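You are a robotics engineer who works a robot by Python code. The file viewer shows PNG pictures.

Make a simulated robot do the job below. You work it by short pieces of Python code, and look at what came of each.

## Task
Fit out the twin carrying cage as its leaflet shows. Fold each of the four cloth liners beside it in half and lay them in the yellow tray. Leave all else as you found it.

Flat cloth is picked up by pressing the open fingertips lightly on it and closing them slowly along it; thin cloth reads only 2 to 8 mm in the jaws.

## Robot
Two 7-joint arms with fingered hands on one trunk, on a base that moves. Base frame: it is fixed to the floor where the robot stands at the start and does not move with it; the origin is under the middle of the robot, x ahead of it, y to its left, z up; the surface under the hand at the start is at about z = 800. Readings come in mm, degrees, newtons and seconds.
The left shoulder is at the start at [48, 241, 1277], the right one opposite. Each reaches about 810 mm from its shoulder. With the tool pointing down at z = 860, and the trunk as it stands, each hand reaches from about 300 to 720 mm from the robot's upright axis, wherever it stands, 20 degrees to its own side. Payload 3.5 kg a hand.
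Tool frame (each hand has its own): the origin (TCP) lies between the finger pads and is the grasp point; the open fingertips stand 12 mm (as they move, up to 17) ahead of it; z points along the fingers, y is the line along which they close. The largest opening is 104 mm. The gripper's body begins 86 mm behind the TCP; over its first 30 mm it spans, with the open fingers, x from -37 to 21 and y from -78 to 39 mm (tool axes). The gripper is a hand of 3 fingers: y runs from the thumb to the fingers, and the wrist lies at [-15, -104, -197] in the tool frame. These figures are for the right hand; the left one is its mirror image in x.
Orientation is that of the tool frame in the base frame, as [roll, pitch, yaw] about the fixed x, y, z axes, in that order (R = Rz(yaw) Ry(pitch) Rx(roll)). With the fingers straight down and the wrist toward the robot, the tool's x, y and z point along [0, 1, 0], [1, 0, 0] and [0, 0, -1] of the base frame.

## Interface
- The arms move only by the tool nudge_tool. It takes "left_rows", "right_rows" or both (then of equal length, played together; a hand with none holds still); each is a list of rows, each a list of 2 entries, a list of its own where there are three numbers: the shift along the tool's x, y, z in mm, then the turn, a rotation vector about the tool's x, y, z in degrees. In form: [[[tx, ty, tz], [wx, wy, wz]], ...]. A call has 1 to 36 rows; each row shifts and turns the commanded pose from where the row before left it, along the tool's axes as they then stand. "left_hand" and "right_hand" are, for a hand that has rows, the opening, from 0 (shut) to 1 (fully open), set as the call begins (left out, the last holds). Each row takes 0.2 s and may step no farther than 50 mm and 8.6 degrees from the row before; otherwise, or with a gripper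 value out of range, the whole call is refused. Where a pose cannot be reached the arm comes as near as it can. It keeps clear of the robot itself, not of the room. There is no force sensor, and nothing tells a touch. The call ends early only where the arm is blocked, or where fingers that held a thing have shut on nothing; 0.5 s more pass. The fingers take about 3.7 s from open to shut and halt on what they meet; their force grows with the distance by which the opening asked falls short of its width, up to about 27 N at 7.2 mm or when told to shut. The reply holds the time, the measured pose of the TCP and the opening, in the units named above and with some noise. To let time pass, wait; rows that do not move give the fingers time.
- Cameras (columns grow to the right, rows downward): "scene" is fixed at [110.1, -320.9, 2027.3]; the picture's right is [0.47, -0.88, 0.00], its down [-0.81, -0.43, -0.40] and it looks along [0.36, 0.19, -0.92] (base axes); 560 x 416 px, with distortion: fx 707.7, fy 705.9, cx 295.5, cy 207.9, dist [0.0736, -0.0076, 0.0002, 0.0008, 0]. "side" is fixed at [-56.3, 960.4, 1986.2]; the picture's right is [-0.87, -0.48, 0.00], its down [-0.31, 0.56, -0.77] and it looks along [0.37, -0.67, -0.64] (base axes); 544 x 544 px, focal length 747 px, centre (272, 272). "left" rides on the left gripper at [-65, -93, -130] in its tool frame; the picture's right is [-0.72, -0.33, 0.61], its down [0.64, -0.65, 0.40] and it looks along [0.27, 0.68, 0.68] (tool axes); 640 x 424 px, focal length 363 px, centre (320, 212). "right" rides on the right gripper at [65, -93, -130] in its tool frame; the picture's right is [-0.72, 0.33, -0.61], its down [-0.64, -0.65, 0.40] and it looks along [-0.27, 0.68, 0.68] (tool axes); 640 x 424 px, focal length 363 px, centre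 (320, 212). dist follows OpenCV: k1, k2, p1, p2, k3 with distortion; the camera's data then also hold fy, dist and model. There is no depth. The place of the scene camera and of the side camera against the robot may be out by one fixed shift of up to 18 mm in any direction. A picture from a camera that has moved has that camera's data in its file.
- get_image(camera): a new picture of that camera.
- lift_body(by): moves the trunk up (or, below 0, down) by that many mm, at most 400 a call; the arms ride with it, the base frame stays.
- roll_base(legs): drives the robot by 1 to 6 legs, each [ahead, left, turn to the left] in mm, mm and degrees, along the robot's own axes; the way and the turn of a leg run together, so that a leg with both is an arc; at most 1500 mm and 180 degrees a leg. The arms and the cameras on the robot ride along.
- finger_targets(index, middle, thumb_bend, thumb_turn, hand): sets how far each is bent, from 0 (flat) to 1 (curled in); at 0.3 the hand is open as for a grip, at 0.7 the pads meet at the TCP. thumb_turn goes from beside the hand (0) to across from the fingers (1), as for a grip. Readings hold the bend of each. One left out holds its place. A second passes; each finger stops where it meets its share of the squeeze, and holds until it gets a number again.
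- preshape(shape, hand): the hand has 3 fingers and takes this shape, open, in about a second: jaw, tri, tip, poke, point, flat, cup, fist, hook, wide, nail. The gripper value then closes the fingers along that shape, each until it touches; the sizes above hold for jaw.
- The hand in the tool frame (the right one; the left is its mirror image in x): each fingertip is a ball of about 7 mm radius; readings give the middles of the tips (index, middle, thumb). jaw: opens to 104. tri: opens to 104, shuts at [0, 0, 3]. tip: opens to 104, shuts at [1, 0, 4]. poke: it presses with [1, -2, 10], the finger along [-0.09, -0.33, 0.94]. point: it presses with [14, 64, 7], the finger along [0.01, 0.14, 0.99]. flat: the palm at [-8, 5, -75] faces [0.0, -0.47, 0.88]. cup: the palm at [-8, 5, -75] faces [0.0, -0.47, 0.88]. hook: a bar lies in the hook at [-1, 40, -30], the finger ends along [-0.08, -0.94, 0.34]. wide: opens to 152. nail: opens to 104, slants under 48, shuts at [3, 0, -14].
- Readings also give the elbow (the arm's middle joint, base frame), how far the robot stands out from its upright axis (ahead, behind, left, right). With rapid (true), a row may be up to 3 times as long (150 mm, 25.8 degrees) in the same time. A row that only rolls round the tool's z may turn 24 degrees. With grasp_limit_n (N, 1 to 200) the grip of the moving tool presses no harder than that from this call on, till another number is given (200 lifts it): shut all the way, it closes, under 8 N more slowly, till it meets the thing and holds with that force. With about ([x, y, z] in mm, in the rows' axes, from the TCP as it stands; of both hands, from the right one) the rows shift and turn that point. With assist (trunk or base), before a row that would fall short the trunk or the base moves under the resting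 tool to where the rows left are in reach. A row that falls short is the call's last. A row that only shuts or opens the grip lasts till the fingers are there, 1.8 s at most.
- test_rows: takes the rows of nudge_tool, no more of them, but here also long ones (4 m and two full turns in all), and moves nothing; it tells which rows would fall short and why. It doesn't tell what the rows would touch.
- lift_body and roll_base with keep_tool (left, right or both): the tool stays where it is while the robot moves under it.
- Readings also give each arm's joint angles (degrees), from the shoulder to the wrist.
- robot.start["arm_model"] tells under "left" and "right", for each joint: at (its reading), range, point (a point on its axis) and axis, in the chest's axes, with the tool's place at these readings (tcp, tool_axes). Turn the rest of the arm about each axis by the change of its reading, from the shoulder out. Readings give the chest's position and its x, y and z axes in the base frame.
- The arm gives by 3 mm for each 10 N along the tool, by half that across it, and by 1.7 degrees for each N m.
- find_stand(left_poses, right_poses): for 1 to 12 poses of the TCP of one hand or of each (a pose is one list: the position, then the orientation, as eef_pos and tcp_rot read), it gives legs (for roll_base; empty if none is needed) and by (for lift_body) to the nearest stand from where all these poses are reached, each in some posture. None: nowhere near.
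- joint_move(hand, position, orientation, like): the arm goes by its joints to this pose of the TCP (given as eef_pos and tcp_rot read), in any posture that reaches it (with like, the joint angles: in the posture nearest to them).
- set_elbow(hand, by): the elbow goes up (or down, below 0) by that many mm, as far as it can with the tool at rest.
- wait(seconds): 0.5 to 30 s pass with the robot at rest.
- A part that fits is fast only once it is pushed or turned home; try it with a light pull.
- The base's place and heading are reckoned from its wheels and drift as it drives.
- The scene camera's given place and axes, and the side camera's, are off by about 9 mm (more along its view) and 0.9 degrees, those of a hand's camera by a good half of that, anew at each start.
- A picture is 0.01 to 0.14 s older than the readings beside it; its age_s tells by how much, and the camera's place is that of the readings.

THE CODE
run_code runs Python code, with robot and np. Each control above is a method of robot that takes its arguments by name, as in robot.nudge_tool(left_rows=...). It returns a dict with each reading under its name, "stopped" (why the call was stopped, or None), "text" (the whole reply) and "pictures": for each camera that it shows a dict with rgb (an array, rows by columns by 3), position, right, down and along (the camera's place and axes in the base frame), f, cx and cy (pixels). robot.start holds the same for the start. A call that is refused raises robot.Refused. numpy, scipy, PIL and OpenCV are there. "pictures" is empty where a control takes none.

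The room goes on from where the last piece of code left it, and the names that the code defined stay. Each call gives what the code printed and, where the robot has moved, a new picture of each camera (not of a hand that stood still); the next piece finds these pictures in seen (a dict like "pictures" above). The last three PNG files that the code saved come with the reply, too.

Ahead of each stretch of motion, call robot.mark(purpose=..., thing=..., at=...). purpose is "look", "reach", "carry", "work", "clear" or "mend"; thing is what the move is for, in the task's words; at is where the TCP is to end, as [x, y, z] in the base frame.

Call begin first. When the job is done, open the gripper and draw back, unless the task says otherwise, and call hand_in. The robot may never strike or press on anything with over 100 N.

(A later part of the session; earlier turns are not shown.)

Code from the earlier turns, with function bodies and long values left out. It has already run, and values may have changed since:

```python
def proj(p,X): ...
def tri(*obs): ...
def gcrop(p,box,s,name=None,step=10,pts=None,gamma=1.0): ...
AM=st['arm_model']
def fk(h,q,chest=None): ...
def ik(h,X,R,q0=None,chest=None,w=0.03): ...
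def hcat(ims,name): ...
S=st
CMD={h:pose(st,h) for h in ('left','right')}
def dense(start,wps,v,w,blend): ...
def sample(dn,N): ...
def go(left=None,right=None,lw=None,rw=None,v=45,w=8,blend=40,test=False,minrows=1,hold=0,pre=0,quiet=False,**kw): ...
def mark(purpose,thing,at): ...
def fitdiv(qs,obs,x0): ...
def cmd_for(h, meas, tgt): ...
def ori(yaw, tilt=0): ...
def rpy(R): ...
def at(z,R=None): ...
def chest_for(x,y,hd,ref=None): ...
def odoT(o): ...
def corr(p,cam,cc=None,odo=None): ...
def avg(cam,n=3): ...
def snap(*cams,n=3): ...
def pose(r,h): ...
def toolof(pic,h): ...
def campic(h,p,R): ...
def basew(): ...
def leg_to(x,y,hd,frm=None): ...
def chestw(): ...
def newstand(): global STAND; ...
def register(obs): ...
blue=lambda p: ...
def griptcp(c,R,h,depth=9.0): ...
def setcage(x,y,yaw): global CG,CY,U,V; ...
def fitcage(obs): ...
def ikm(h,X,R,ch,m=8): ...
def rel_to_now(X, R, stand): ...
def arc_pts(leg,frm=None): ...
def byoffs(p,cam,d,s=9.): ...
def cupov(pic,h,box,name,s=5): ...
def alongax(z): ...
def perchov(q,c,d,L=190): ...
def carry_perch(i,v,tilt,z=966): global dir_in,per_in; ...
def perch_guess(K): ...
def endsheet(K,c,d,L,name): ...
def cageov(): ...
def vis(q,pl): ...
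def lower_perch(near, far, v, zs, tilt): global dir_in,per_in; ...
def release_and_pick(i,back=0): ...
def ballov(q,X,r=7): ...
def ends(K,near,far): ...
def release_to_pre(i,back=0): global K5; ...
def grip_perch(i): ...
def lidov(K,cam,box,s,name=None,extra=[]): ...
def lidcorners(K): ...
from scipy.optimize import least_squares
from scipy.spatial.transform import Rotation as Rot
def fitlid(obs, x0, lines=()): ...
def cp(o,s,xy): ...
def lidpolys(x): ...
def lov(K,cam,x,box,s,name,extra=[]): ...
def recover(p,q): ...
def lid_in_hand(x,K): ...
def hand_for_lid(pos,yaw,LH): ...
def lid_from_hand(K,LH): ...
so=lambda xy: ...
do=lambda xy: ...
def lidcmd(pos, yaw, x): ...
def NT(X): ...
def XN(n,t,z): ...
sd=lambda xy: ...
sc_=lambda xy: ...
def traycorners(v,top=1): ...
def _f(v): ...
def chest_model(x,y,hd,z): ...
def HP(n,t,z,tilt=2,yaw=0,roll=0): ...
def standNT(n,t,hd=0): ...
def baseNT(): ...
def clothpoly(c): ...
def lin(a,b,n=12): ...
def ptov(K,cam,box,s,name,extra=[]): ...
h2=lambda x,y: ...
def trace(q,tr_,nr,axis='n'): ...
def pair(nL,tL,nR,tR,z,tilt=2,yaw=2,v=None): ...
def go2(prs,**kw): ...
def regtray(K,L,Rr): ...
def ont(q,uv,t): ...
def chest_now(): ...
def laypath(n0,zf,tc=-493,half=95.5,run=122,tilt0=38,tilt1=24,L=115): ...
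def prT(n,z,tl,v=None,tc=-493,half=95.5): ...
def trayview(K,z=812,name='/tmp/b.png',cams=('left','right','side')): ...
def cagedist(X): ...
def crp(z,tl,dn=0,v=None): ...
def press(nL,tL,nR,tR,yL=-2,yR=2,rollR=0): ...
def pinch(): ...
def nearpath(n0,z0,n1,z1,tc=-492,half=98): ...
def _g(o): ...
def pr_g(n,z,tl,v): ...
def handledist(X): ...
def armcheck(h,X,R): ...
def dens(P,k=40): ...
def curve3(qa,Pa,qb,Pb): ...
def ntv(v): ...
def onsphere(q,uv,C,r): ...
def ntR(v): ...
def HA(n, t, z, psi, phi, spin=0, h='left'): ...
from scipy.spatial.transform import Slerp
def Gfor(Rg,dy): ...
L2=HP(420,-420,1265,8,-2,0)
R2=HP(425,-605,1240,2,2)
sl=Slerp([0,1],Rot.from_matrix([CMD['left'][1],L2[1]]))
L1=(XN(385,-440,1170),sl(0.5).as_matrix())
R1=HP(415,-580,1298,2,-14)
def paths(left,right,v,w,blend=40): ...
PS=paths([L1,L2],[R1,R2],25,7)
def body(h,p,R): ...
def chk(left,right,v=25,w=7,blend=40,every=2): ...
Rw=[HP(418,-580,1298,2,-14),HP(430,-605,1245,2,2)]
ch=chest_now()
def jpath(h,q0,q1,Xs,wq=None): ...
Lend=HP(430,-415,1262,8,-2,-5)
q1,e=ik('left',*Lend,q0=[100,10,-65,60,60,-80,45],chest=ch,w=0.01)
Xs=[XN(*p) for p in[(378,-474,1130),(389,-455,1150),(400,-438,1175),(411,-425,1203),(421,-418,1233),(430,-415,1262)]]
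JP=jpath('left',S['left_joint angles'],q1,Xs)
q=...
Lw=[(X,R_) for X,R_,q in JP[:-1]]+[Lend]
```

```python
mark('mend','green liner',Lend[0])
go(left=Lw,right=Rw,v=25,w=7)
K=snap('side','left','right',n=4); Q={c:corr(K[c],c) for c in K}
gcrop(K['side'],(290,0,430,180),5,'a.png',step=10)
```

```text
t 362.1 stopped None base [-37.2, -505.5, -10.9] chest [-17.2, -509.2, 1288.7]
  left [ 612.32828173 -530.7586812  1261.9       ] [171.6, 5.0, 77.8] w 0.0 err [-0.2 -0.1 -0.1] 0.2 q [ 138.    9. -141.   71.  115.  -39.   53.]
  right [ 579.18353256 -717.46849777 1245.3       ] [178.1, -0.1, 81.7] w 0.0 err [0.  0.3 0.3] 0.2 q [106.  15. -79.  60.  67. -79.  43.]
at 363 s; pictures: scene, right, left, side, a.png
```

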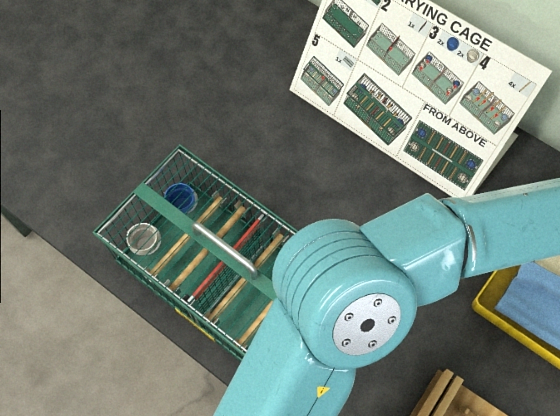

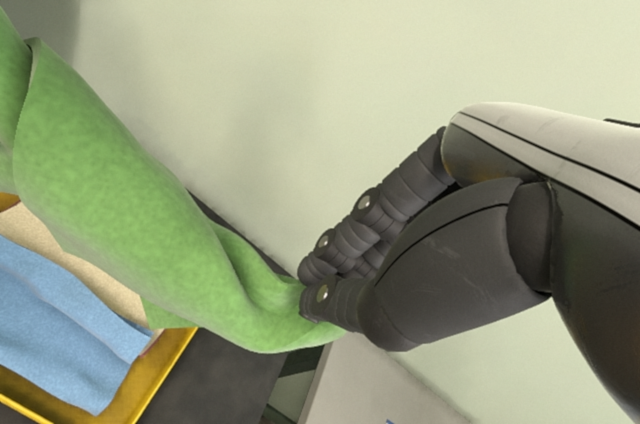

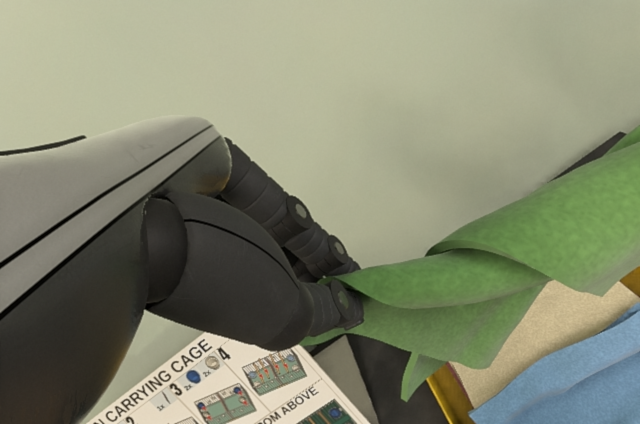

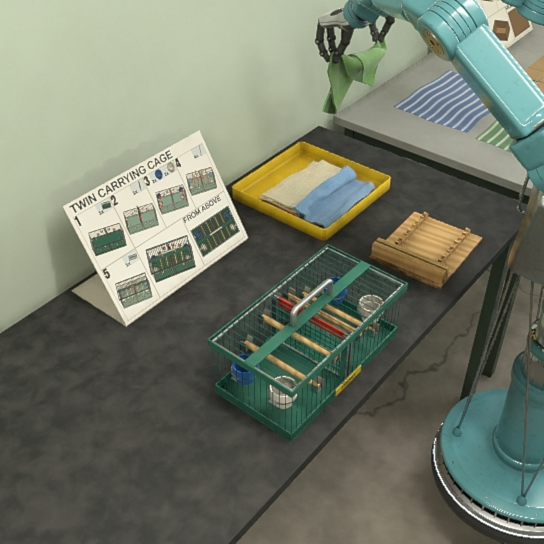

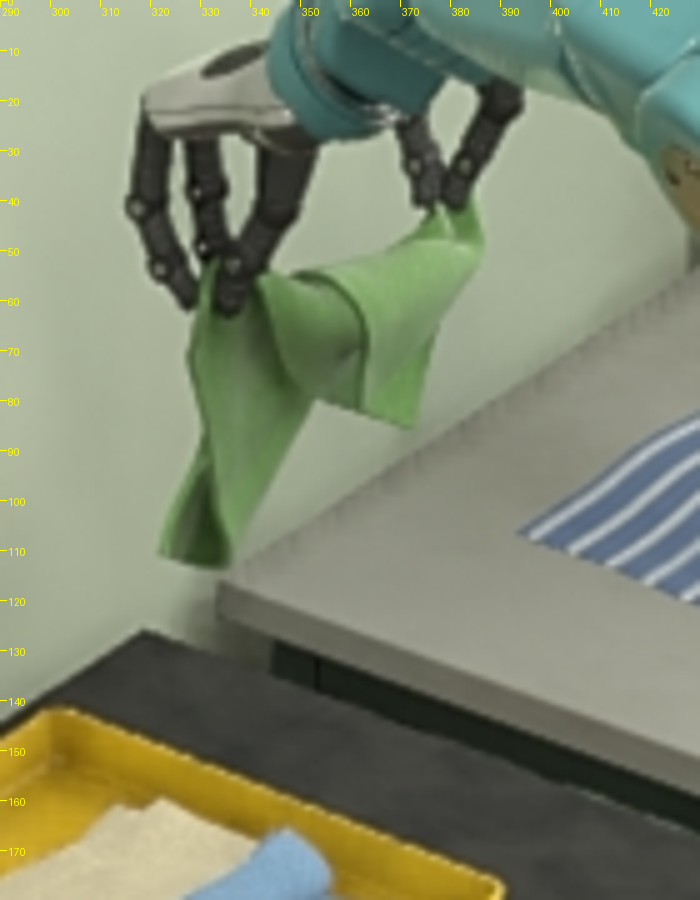

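```python
Rw=[HP(430,-625,1235,4,2,10),HP(425,-640,1130,10,2,50)]
r=go(right=Rw,v=30,w=7,test=True)
if 'every row' in r['text']:
    mark('mend','green liner',Rw[-1][0])
    go(right=Rw,rw=50,v=30,w=7,pre=3,hold=3)
    K=snap('side','left','right',n=4); Q={c:corr(K[c],c) for c in K}
    gcrop(K['side'],(280,20,420,200),5,'a.png',step=10)
```

```text
9 rows: every row is in reach
right fingertips at the last pose, as now bent (base frame): [[569.0, -747.0, 1133.0], [567.0, -757.0, 1120.0], [557.0, -749.0, 1126.0]]
t 366.9 stopped None base [-37.2, -505.5, -10.9] chest [-17.7, -509.1, 1290.3]
  left [ 612.42831132 -530.8586516  1261.8       ] [171.6, 5.0, 77.6] w 0.0 err [-0.1 -0.2 -0.2] 0.3 q [ 138.    9. -141.   71.  115.  -38.   53.]
  right [ 567.39353537 -751.27198821 1130.2       ] [167.8, -50.0, 82.7] w 50.4 err [-0.7  0.   0.2] 0.2 q [ 72.  43. -67.  84.  73. -31.  58.]
at 369 s; pictures: scene, right, side, a.png
```

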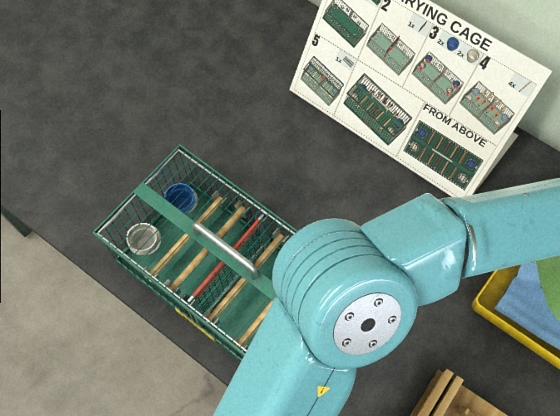

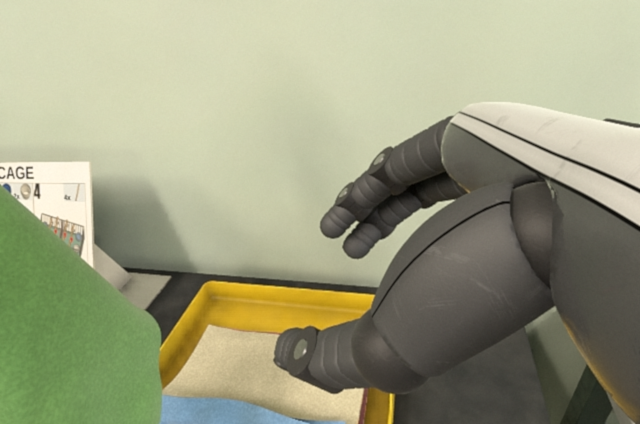

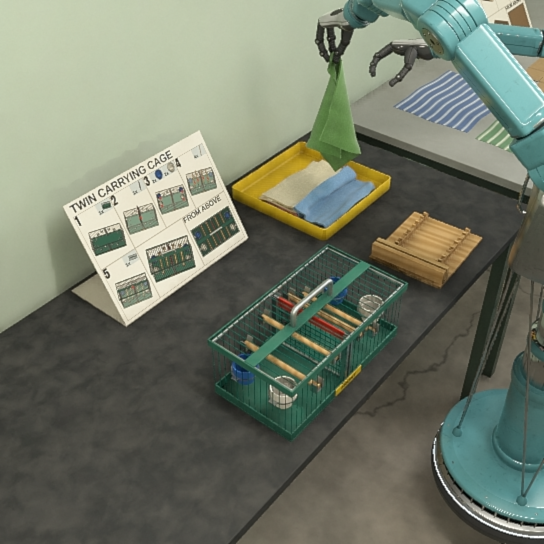

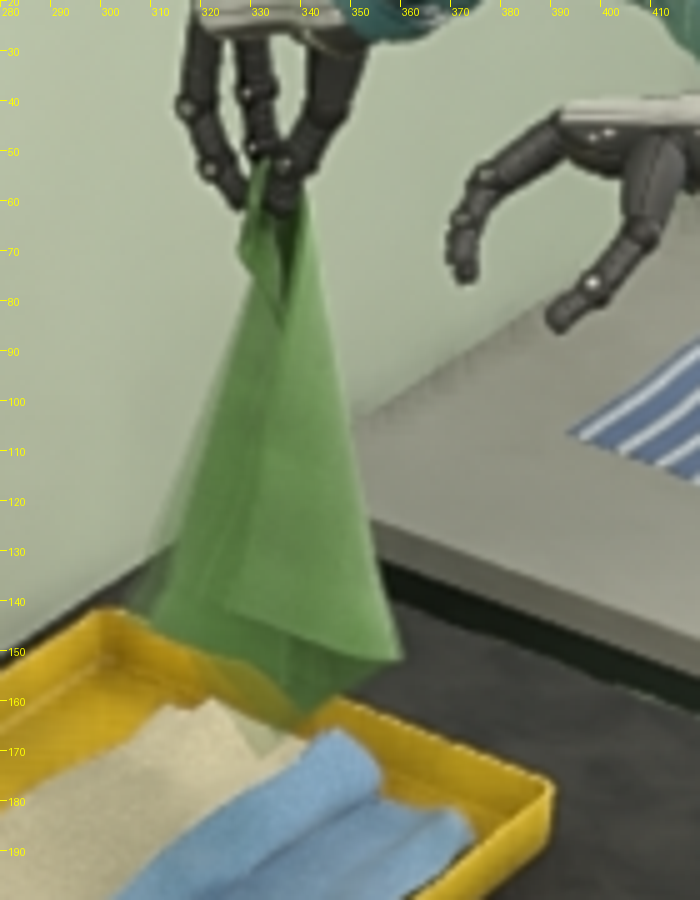

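```python
K0=snap('side',n=1)
K=snap('side','left','right',n=3); Q={c:corr(K[c],c) for c in K}
K1=snap('side',n=1)
print(np.abs(K0['side']['rgb'][60:180,290:370].astype(float)-K1['side']['rgb'][60:180,290:370]).mean())
hcat([gcrop(K0['side'],(290,40,380,190),5,step=10),gcrop(K['side'],(290,40,380,190),5,step=10),gcrop(K1['side'],(290,40,380,190),5,step=10)],'a.png')
hcat([gcrop(K['left'],(0,0,640,424),1.3,step=40),gcrop(K['right'],(0,0,640,424),1.3,step=40)],'b.png')
```

```text
1.1135069444444445
at 373 s; pictures: a.png, b.png
```

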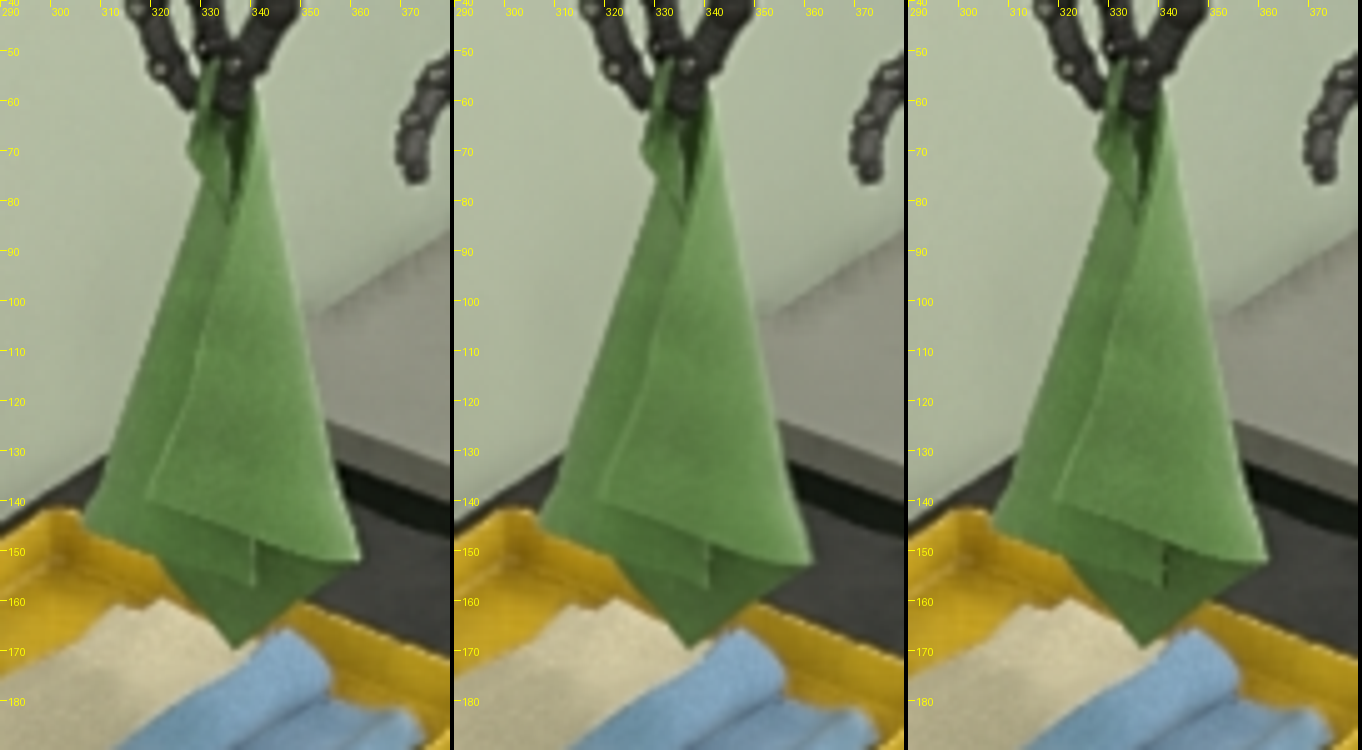

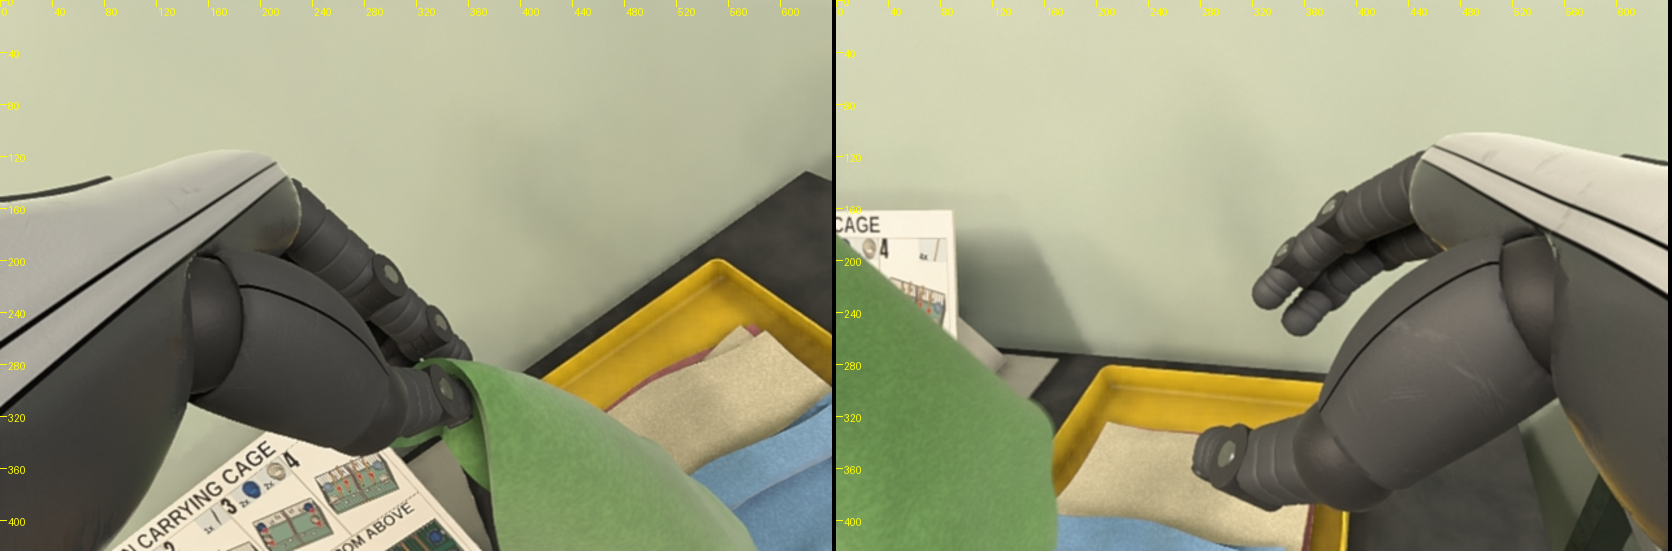

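```python
K=snap('side','scene','left','right',n=5); Q={c:corr(K[c],c) for c in K}
Pl=pose(S,'left')[0]+pose(S,'left')[1]@np.array([0,-3,4.]); print(NT(Pl).round(0))
for nm,uv,rs in[('FR',(319,139.5),(225,233,241)),('foldR',(362,152),(240,250,260)),('foldL',(306,145),(250,260)),('NL',(340.5,157),(237,245)),('bottom',(337,170),(330,337,345))]:
    for r_ in rs:
        o=onsphere(Q['side'],uv,Pl,r_); print(nm,r_,[ (NT(x)-NT(Pl)).round(0) for x in o] if o else None)
hcat([gcrop(K['side'],(295,45,375,180),6.5,step=10,gamma=0.8),gcrop(K['scene'],(480,230,560,380),6,step=10),gcrop(K['right'],(0,150,220,424),3,step=20)],'a.png')
```

```text
[ 428. -415. 1257.]
FR 225 [array([-98., 178., -97.]), array([  28.,   -2., -223.])]
FR 233 [array([-105.,  187.,  -90.]), array([  35.,  -11., -230.])]
FR 241 [array([-112.,  197.,  -84.]), array([  41.,  -21., -237.])]
foldR 240 [array([-166.,  107., -136.]), array([ -92.,  -15., -221.])]
foldR 250 [array([-178.,  126., -123.]), array([ -80.,  -34., -234.])]
foldR 260 [array([-187.,  141., -112.]), array([ -71.,  -50., -245.])]
foldL 250 [array([-89., 212., -98.]), array([  57.,   13., -243.])]
foldL 260 [array([-98., 224., -90.]), array([  66.,    1., -252.])]
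NL 237 [array([-126.,  130., -153.]), array([ -58.,   26., -228.])]
NL 245 [array([-136.,  146., -141.]), array([ -47.,   10., -240.])]
bottom 330 [array([-195.,  246., -103.]), array([   1.,  -50., -326.])]
bottom 337 [array([-200.,  253.,  -97.]), array([   6.,  -58., -332.])]
bottom 345 [array([-205.,  262.,  -91.]), array([  11.,  -66., -338.])]
at 373 s; pictures: a.png
```

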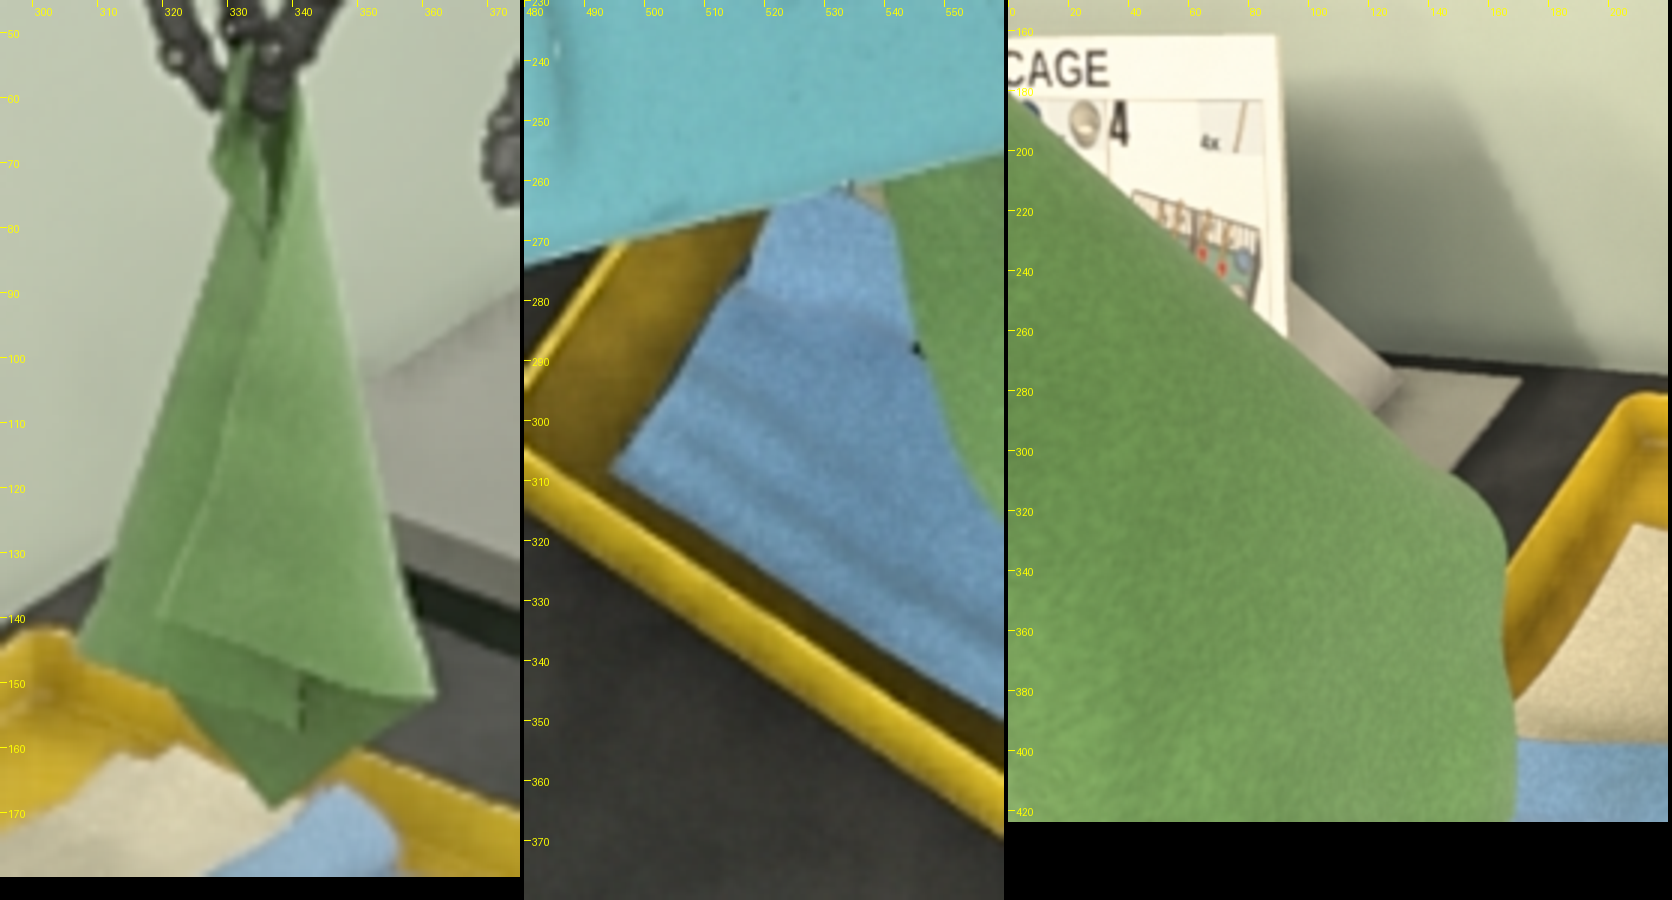

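```python
ch=chest_now()
for n,t,z,yaw,tl in[(340,-440,1265,-120,5),(320,-440,1275,-125,5),(340,-420,1265,-110,5),(300,-440,1280,-135,0)]:
    q=S['left_joint angles']
    for s in(0.33,0.66,1):
        q,e=ik('left',*HP(430+(n-430)*s,-415+(t+415)*s,z,tl,yaw*s,0),q0=q,chest=ch,w=0.01)
    print(n,t,z,yaw,q.round(0),round(e,1),'elbow',NT(fk('left',q,ch)[2][3]).round(0))
    go(left=[HP((430+n)/2,(t-415)/2,z,tl,yaw/2,0),HP(n,t,z,tl,yaw,0)],v=20,w=7,test=True)
for psi in(70,85,100):
    for phi in(-10,10,25):
        print(psi,phi,end=' '); armcheck('right',*HA(335,-460,1075,psi,phi,h='right'))
```

```text
340 -440 1265 -120 [ 111.   -1. -100.   11.  146. -107.  -93.] 18.7 elbow [ 118. -299. 1373.]
18 rows: left hand would fall short: row 15, 16, 17, 18 (row 15: the arm is stretched; short by 3.0 mm and 5.0 degrees; no clear posture reaches the last pose from here; it does with the base 100.0 mm ahead and 0.0 to the left; it does with the tool turned by [2.0, -30.0, 2.0] degrees about the base axes; with assist the robot looks for a place from which the rows are in reach)
left fingertips at the last pose, as now bent (base frame): [[511.0, -538.0, 1261.0], [524.0, -550.0, 1261.0], [525.0, -534.0, 1260.0]]
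320 -440 1275 -125 [ 112.   -2. -101.   11.  149. -112.  -95.] 14.1 elbow [ 116. -304. 1379.]
19 rows: left hand would fall short: row 17, 18 (row 17: the arm is stretched; short by 3.0 mm and 5.0 degrees; no clear posture reaches the last pose from here; it does with the base 100.0 mm ahead and 0.0 to the left; it does with the tool turned by [0.0, -30.0, 2.0] degrees about the base axes; with assist the robot looks for a place from which the rows are in reach)
left fingertips at the last pose, as now bent (base frame): [[492.0, -534.0, 1271.0], [504.0, -547.0, 1271.0], [506.0, -531.0, 1270.0]]
340 -420 1265 -110 [ 111.    1.  -97.   11.  143. -106.  -86.] 5.2 elbow [ 120. -286. 1374.]
17 rows: every row is in reach
left fingertips at the last pose, as now bent (base frame): [[514.0, -520.0, 1261.0], [529.0, -530.0, 1261.0], [527.0, -513.0, 1260.0]]
300 -440 1280 -135 [ 118.   -1. -118.   21.  161. -112. -102.] 10.9 elbow [ 110. -298. 1399.]
21 rows: left hand would fall short: row 18, 19, 20 (row 18: the arm is stretched; short by 1.0 mm and 3.0 degrees; no clear posture reaches the last pose from here; it does with the base 100.0 mm ahead and 0.0 to the left; it does with the tool turned by [-5.0, -30.0, 0.0] degrees about the base axes; with assist the robot looks for a place from which the rows are in reach)
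left fingertips at the last pose, as now bent (base frame): [[473.0, -529.0, 1276.0], [482.0, -545.0, 1276.0], [487.0, -529.0, 1276.0]]
70 -10 right err 0 [ 21.   2. -29. 100.  14. -32.  81.] elbow [ -62. -742. 1008.] wrist [ 170. -609. 1094.] cage 462 handle 584
70 10 right err 0 [ 38.  20. -63.  88. 106.  25.  27.] elbow [  -1. -823. 1055.] wrist [ 171. -604. 1026.] cage 441 handle 572
70 25 right err 0 [ 36.  13. -62.  75.  70.  35.  68.] elbow [  -7. -787. 1041.] wrist [ 178. -586.  978.] cage 418 handle 554
85 -10 right err 0 [ 38.  20. -46.  92.  47. -20.  74.] elbow [   3. -828. 1059.] wrist [ 214. -647. 1094.] cage 498 handle 625
85 10 right err 0 [ 50.  24. -74.  80.  68.  20.  79.] elbow [  34. -845. 1096.] wrist [ 214. -642. 1026.] cage 478 handle 613
85 25 right err 0 [ 49.  18. -79.  68.  60.  39.  96.] elbow [  38. -810. 1085.] wrist [ 216. -623.  978.] cage 454 handle 594
100 -10 right err 0 [ 46.  19. -47.  78. 102. -29.  23.] elbow [  32. -825. 1084.] wrist [ 266. -672. 1094.] cage 522 handle 657
100 10 right err 0 [ 68.  22. -99.  65.  51.  37. 117.] elbow [  82. -832. 1157.] wrist [ 265. -667. 1026.] cage 503 handle 645
100 25 right err 0 [ 60.  15. -94.  53.  49.  51. 124.] elbow [  71. -794. 1121.] wrist [ 262. -648.  978.] cage 479 handle 626
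at 373 s; pictures: scene, side
```

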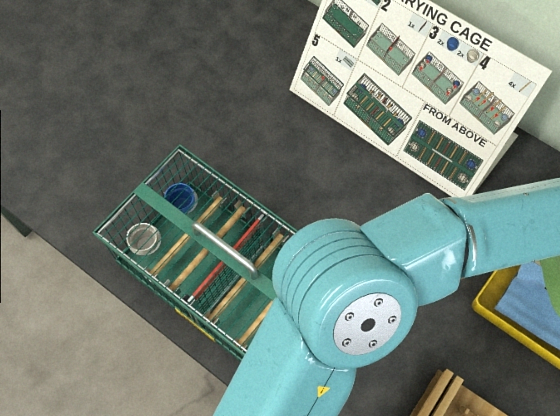

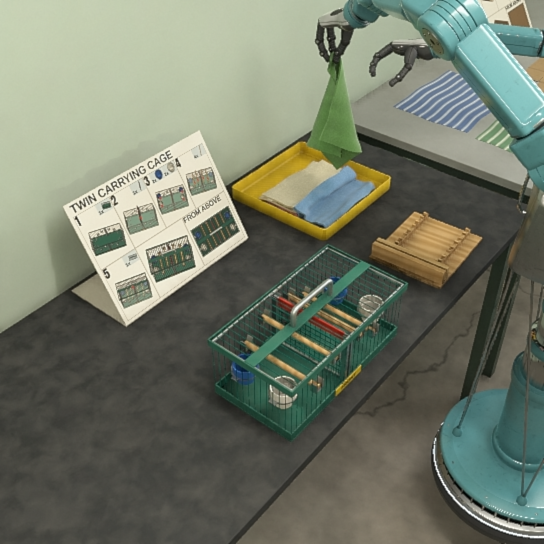

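```python
def HL(n,t,z,tilt,yaw,lean=0):
    X,R_=HP(n,t,z,tilt,yaw,0); return X,R_@Rot.from_euler('y',lean,degrees=True).as_matrix()
K_a=K; Q_a=Q; L_a=pose(S,'left')
# lean of the present pose about tool y
print((Rot.from_matrix(HP(0,0,0,8,-2,0)[1].T@L_a[1]).as_rotvec()*57.3).round(1))
L_b=HL(378,-418,1267,8,-52,-5); L_c=HL(300,-420,1270,8,-118,-5)
R_b=HP(428,-625,1115,10,4,60)
r=go(left=[L_b,L_c],v=20,w=7,test=True)
r=go(left=[L_b],right=[R_b],v=20,w=5,test=True)
if 'every row' in r['text']:
    mark('mend','green liner',L_b[0])
    go(left=[L_b],right=[R_b],v=15,w=5)
```

```text
[-0.4 -5.  -0.4]
18 rows: every row is in reach
left fingertips at the last pose, as now bent (base frame): [[475.0, -511.0, 1267.0], [488.0, -523.0, 1266.0], [488.0, -507.0, 1265.0]]
12 rows: every row is in reach
left fingertips at the last pose, as now bent (base frame): [[554.0, -532.0, 1264.0], [570.0, -524.0, 1263.0], [556.0, -517.0, 1262.0]]
right fingertips at the last pose, as now bent (base frame): [[603.0, -742.0, 1123.0], [603.0, -751.0, 1109.0], [541.0, -727.0, 1109.0]]
t 376.0 stopped None base [-37.2, -505.5, -10.9] chest [-17.3, -509.2, 1289.2]
  left [ 560.92641965 -524.47389207 1267.4       ] [171.7, 5.1, 26.9] w 0.0 err [0.1 0.  0.4] 0.4 q [ 117.   28. -100.   66.  125.  -56.  -17.]
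  right [ 573.98927375 -736.87003573 1115.7       ] [163.8, -59.7, 87.0] w 50.4 err [0.3 0.2 0.7] 0.4 q [ 66.  40. -64.  80.  85. -21.  47.]
at 376 s; pictures: scene, right, left, side
```

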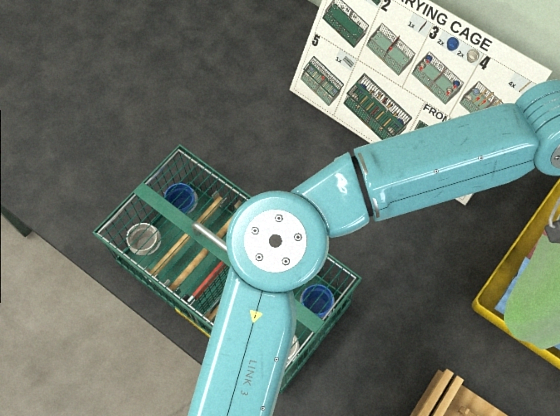

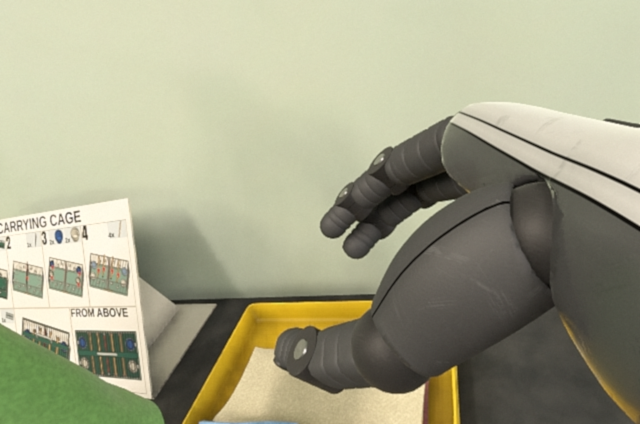

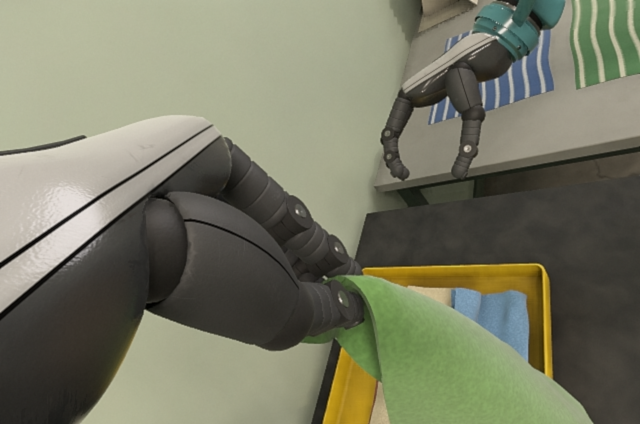

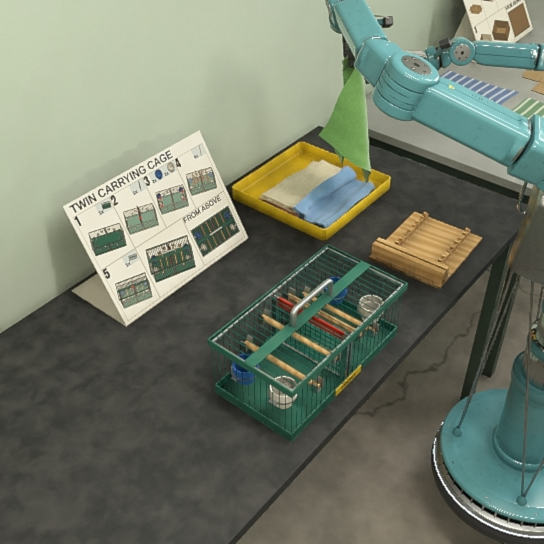

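```python
K=snap('side','scene','right',n=5); Q={c:corr(K[c],c) for c in K}
hcat([gcrop(K['side'],(305,45,395,185),6.5,step=10,gamma=0.8),gcrop(K['scene'],(460,270,560,416),5,step=10)],'a.png')
```

```text
at 379 s; pictures: a.png
```

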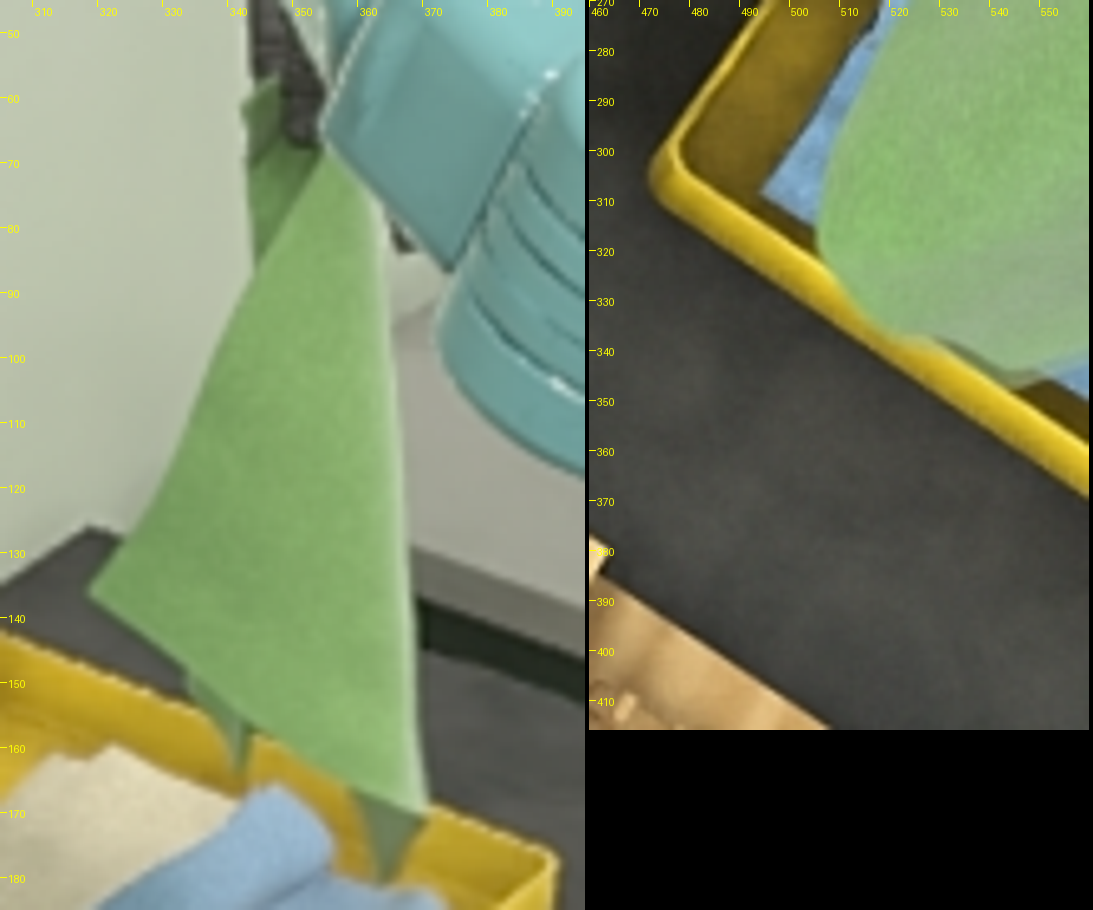

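```python
K_b=K; Q_b=Q; L_bm=pose(S,'left')
def moved(q,La,Lb):
    # camera q taken while the hand stood at La, expressed for the hand standing at Lb
    M=Lb[1]@La[1].T; o=dict(q); o['position']=Lb[0]+M@(q['position']-La[0])
    for k in('right','down','along'): o[k]=M@q[k]
    return o
qa=moved(Q_a['side'],L_a,L_bm); qb=Q_b['side']
Pl=L_bm[0]+L_bm[1]@np.array([0,-3,4.])
for nm,a,b in[('FR',(319,139.5),(318.5,136)),('NL',(340.5,157),(341.5,165)),('bottom',(337,170),(364,183))]:
    X,e=tri((qa,np.array(a,float)),(qb,np.array(b,float))); print(nm,NT(X).round(0),(NT(X)-NT(Pl)).round(0),round(np.linalg.norm(X-Pl)),e)
    if nm=='FR': FR=X
print('top edge'); ET=curve3(qb,[(322,131),(327,124),(332,113),(338,99),(344,87),(350,77)],qa,[(319,139.5),(322,131),(327,120),(329,110),(332,96),(336,82),(339,62)])
print('side edge'); ES=curve3(qb,[(325,141),(333,147.5),(343,156),(358,165)],qa,[(319,139.5),(330,143),(340,147),(352,151),(362,152)])
```

```text
FR [ 415. -357. 1087.] [  38.   59. -176.] 190 [array([0.1, 0.6]), array([ 0.2, -0.5])]
NL [ 354. -372. 1022.] [ -22.   44. -241.] 246 [array([0.1, 0.6]), array([ 0.2, -0.5])]
bottom [ 336. -453.  935.] [ -40.  -37. -328.] 333 [array([-0. , -0.1]), array([-0. ,  0.2])]
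top edge
(322, 131) [321. 135.] [ 410. -363. 1098.] 0.1
(327, 124) [324. 126.] [ 400. -369. 1117.] 0.1
(332, 113) [328. 113.] [ 390. -373. 1147.] 0.1
(338, 99) [332.  97.] [ 381. -382. 1183.] 0.1
(344, 87) [336.  83.] [ 372. -389. 1213.] 0.1
(350, 77) [338.  72.] [ 365. -401. 1234.] 0.1
side edge
(325, 141) [327. 142.] [ 395. -357. 1079.] 0.1
(333, 147.5) [334. 145.] [ 375. -362. 1066.] 0.1
(343, 156) [344. 148.] [ 348. -367. 1050.] 0.1
(358, 165) [352. 151.] [ 319. -389. 1026.] 0.0
at 379 s; pictures: none, as the robot has not moved
```

```python
uT=ET[1]-FR; uT/=np.linalg.norm(uT); uS=ES[1]-FR; uS/=np.linalg.norm(uS)
G_b=FR+22*uT+22*uS
def carry(X,La,Lb): return Lb[0]+Lb[1]@La[1].T@(X-La[0])
for (n,t,z,yaw) in[(285,-420,1255,-128),(300,-420,1255,-120),(275,-420,1250,-135)]:
    L_c=HL(n,t,z,8,yaw,-5); Gp=carry(G_b,L_bm,L_c); az=14.7+yaw+52+180
    print('G',NT(Gp).round(0),'in-plane az',az)
    Rg=HA(*NT(Gp),108,-24,h='right'); Rpre=(Rg[0]-80*Rg[1][:,2],Rg[1]); armcheck('right',*Rg); armcheck('right',*Rpre)
    go(left=[L_c],right=[Rpre],v=20,w=5,test=True)
```

```text
G [ 337. -415. 1084.] in-plane az 118.7
right err 0 [ 62.  16. -63.  71.  99. -33.  29.] elbow [  83. -806. 1143.] wrist [ 296. -624. 1150.] cage 498 handle 628
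right err 0 [ 64.  23. -56.  70. 106. -42.  23.] elbow [  81. -839. 1158.] wrist [ 318. -694. 1182.] cage 576 handle 706
17 rows: every row is in reach
left fingertips at the last pose, as now bent (base frame): [[461.0, -508.0, 1252.0], [472.0, -522.0, 1250.0], [475.0, -506.0, 1249.0]]
right fingertips at the last pose, as now bent (base frame): [[560.0, -578.0, 1121.0], [561.0, -585.0, 1105.0], [496.0, -590.0, 1116.0]]
G [ 351. -408. 1084.] in-plane az 126.7
right err 0 [ 63.  13. -61.  65. 100. -35.  25.] elbow [  88. -788. 1145.] wrist [ 310. -617. 1150.] cage 492 handle 624
right err 0 [ 65.  19. -55.  65. 106. -43.  20.] elbow [  88. -822. 1161.] wrist [ 332. -686. 1182.] cage 572 handle 703
15 rows: every row is in reach
left fingertips at the last pose, as now bent (base frame): [[475.0, -511.0, 1252.0], [488.0, -524.0, 1250.0], [489.0, -507.0, 1249.0]]
right fingertips at the last pose, as now bent (base frame): [[575.0, -573.0, 1121.0], [576.0, -580.0, 1105.0], [511.0, -585.0, 1116.0]]
G [ 328. -421. 1079.] in-plane az 111.7
right err 0 [ 61.  19. -64.  75.  98. -32.  31.] elbow [  78. -818. 1140.] wrist [ 286. -631. 1145.] cage 501 handle 630
right err 0 [ 63.  25. -57.  74. 105. -41.  24.] elbow [  74. -851. 1153.] wrist [ 309. -700. 1177.] cage 579 handle 709
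18 rows: left hand would fall short: row 17 (row 17: joint 5, 6 at its end (1 is at the shoulder); short by 5.0 mm and 4.0 degrees; the last pose is in reach with the trunk moved by 50.0 mm; with assist the robot looks for a place from which the rows are in reach)
left fingertips at the last pose, as now bent (base frame): [[451.0, -505.0, 1247.0], [461.0, -520.0, 1245.0], [466.0, -505.0, 1244.0]]
right fingertips at the last pose, as now bent (base frame): [[550.0, -582.0, 1116.0], [551.0, -589.0, 1100.0], [486.0, -594.0, 1111.0]]
at 379 s; pictures: scene, side
```

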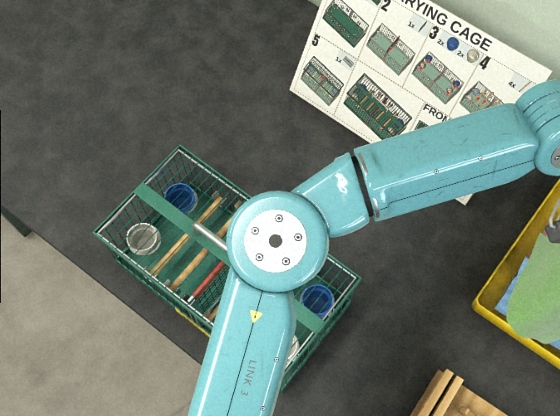

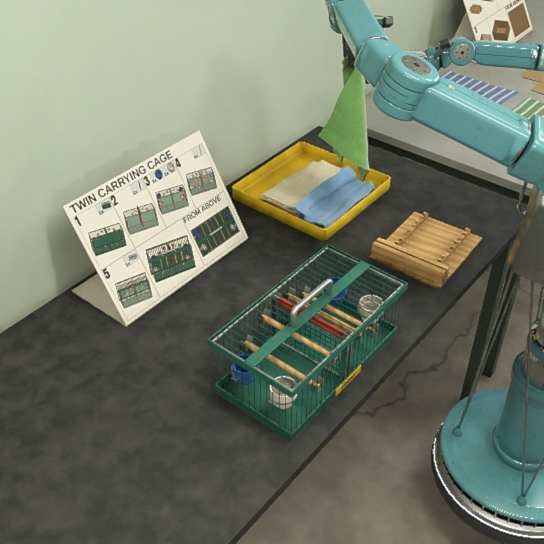

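```python
L_c=HL(288,-430,1255,8,-126,-5); Gp=carry(G_b,L_bm,L_c)
Rg=HA(*NT(Gp),112,-24,h='right'); Rpre=(Rg[0]-70*Rg[1][:,2],Rg[1])
r=go(left=[L_c],right=[Rpre],v=20,w=5,test=True)
if 'every row' in r['text']:
    mark('mend','green liner',Rpre[0])
    go(left=[L_c],right=[Rpre],v=20,w=5)
```

```text
16 rows: every row is in reach
left fingertips at the last pose, as now bent (base frame): [[462.0, -518.0, 1252.0], [473.0, -532.0, 1250.0], [476.0, -516.0, 1249.0]]
right fingertips at the last pose, as now bent (base frame): [[564.0, -574.0, 1117.0], [566.0, -581.0, 1101.0], [501.0, -591.0, 1112.0]]
t 383.5 stopped None base [-37.2, -505.5, -10.9] chest [-17.6, -509.1, 1290.8]
  left [ 468.42473692 -518.80126547 1256.1       ] [172.1, 4.6, -46.9] w 0.0 err [-1.6  1.7  1.1] 0.4 q [ 111.    0. -109.   17.  158. -115.  -93.]
  right [ 536.24417629 -584.48119881 1113.5       ] [180.0, -66.0, 101.8] w 50.4 err [0.3 0.9 1.5] 0.1 q [ 66.  19. -57.  62. 113. -46.  14.]
at 384 s; pictures: scene, right, left, side
```

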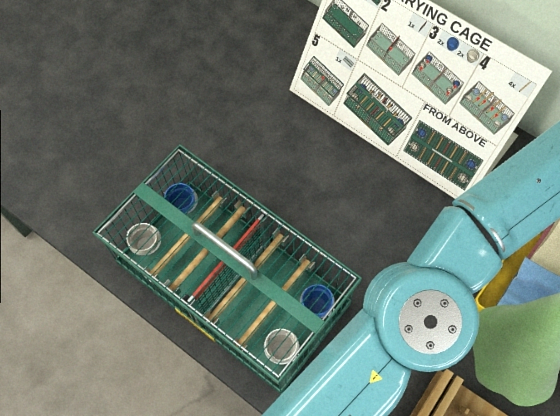

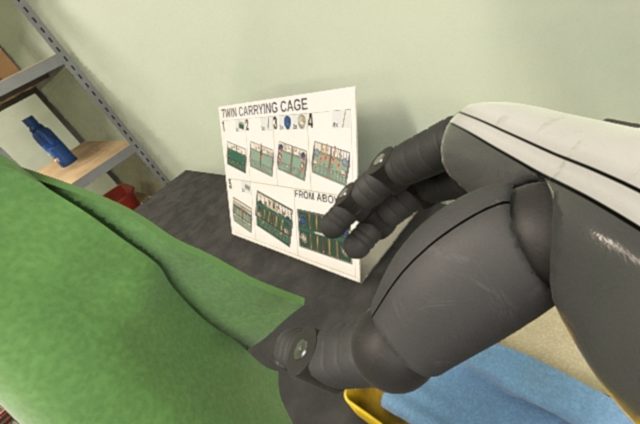

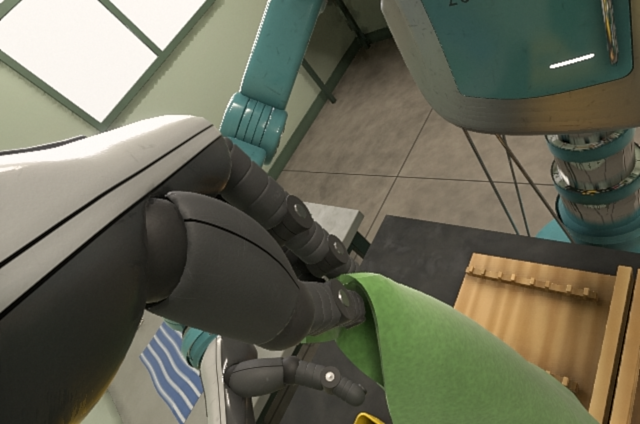

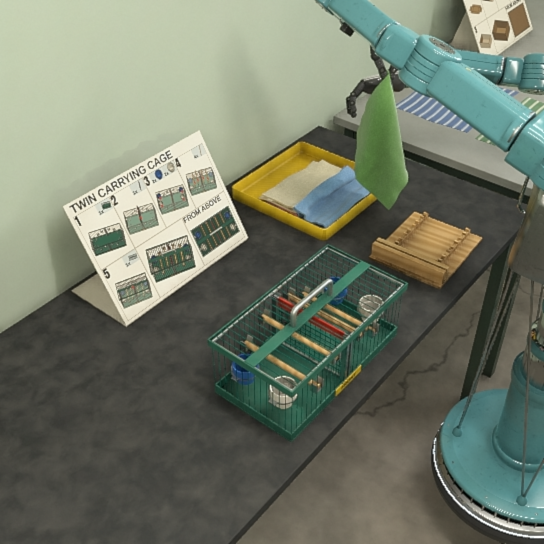

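```python
K=snap('side','scene','right',n=5); Q={c:corr(K[c],c) for c in K}
L_cm=pose(S,'left')
pts=np.array([carry(x,L_bm,L_cm) for x in [FR,G_b]+list(ET)+list(ES)])
hcat([gcrop(K['side'],(320,45,420,205),5,step=10,gamma=0.8,pts=proj(Q['side'],pts)),gcrop(K['right'],(0,140,420,424),2.6,step=20,pts=proj(Q['right'],pts))],'a.png')
gcrop(K['scene'],(440,270,560,416),5,'b.png',step=10,pts=proj(Q['scene'],pts))
```

```text
at 385 s; pictures: a.png, b.png
```

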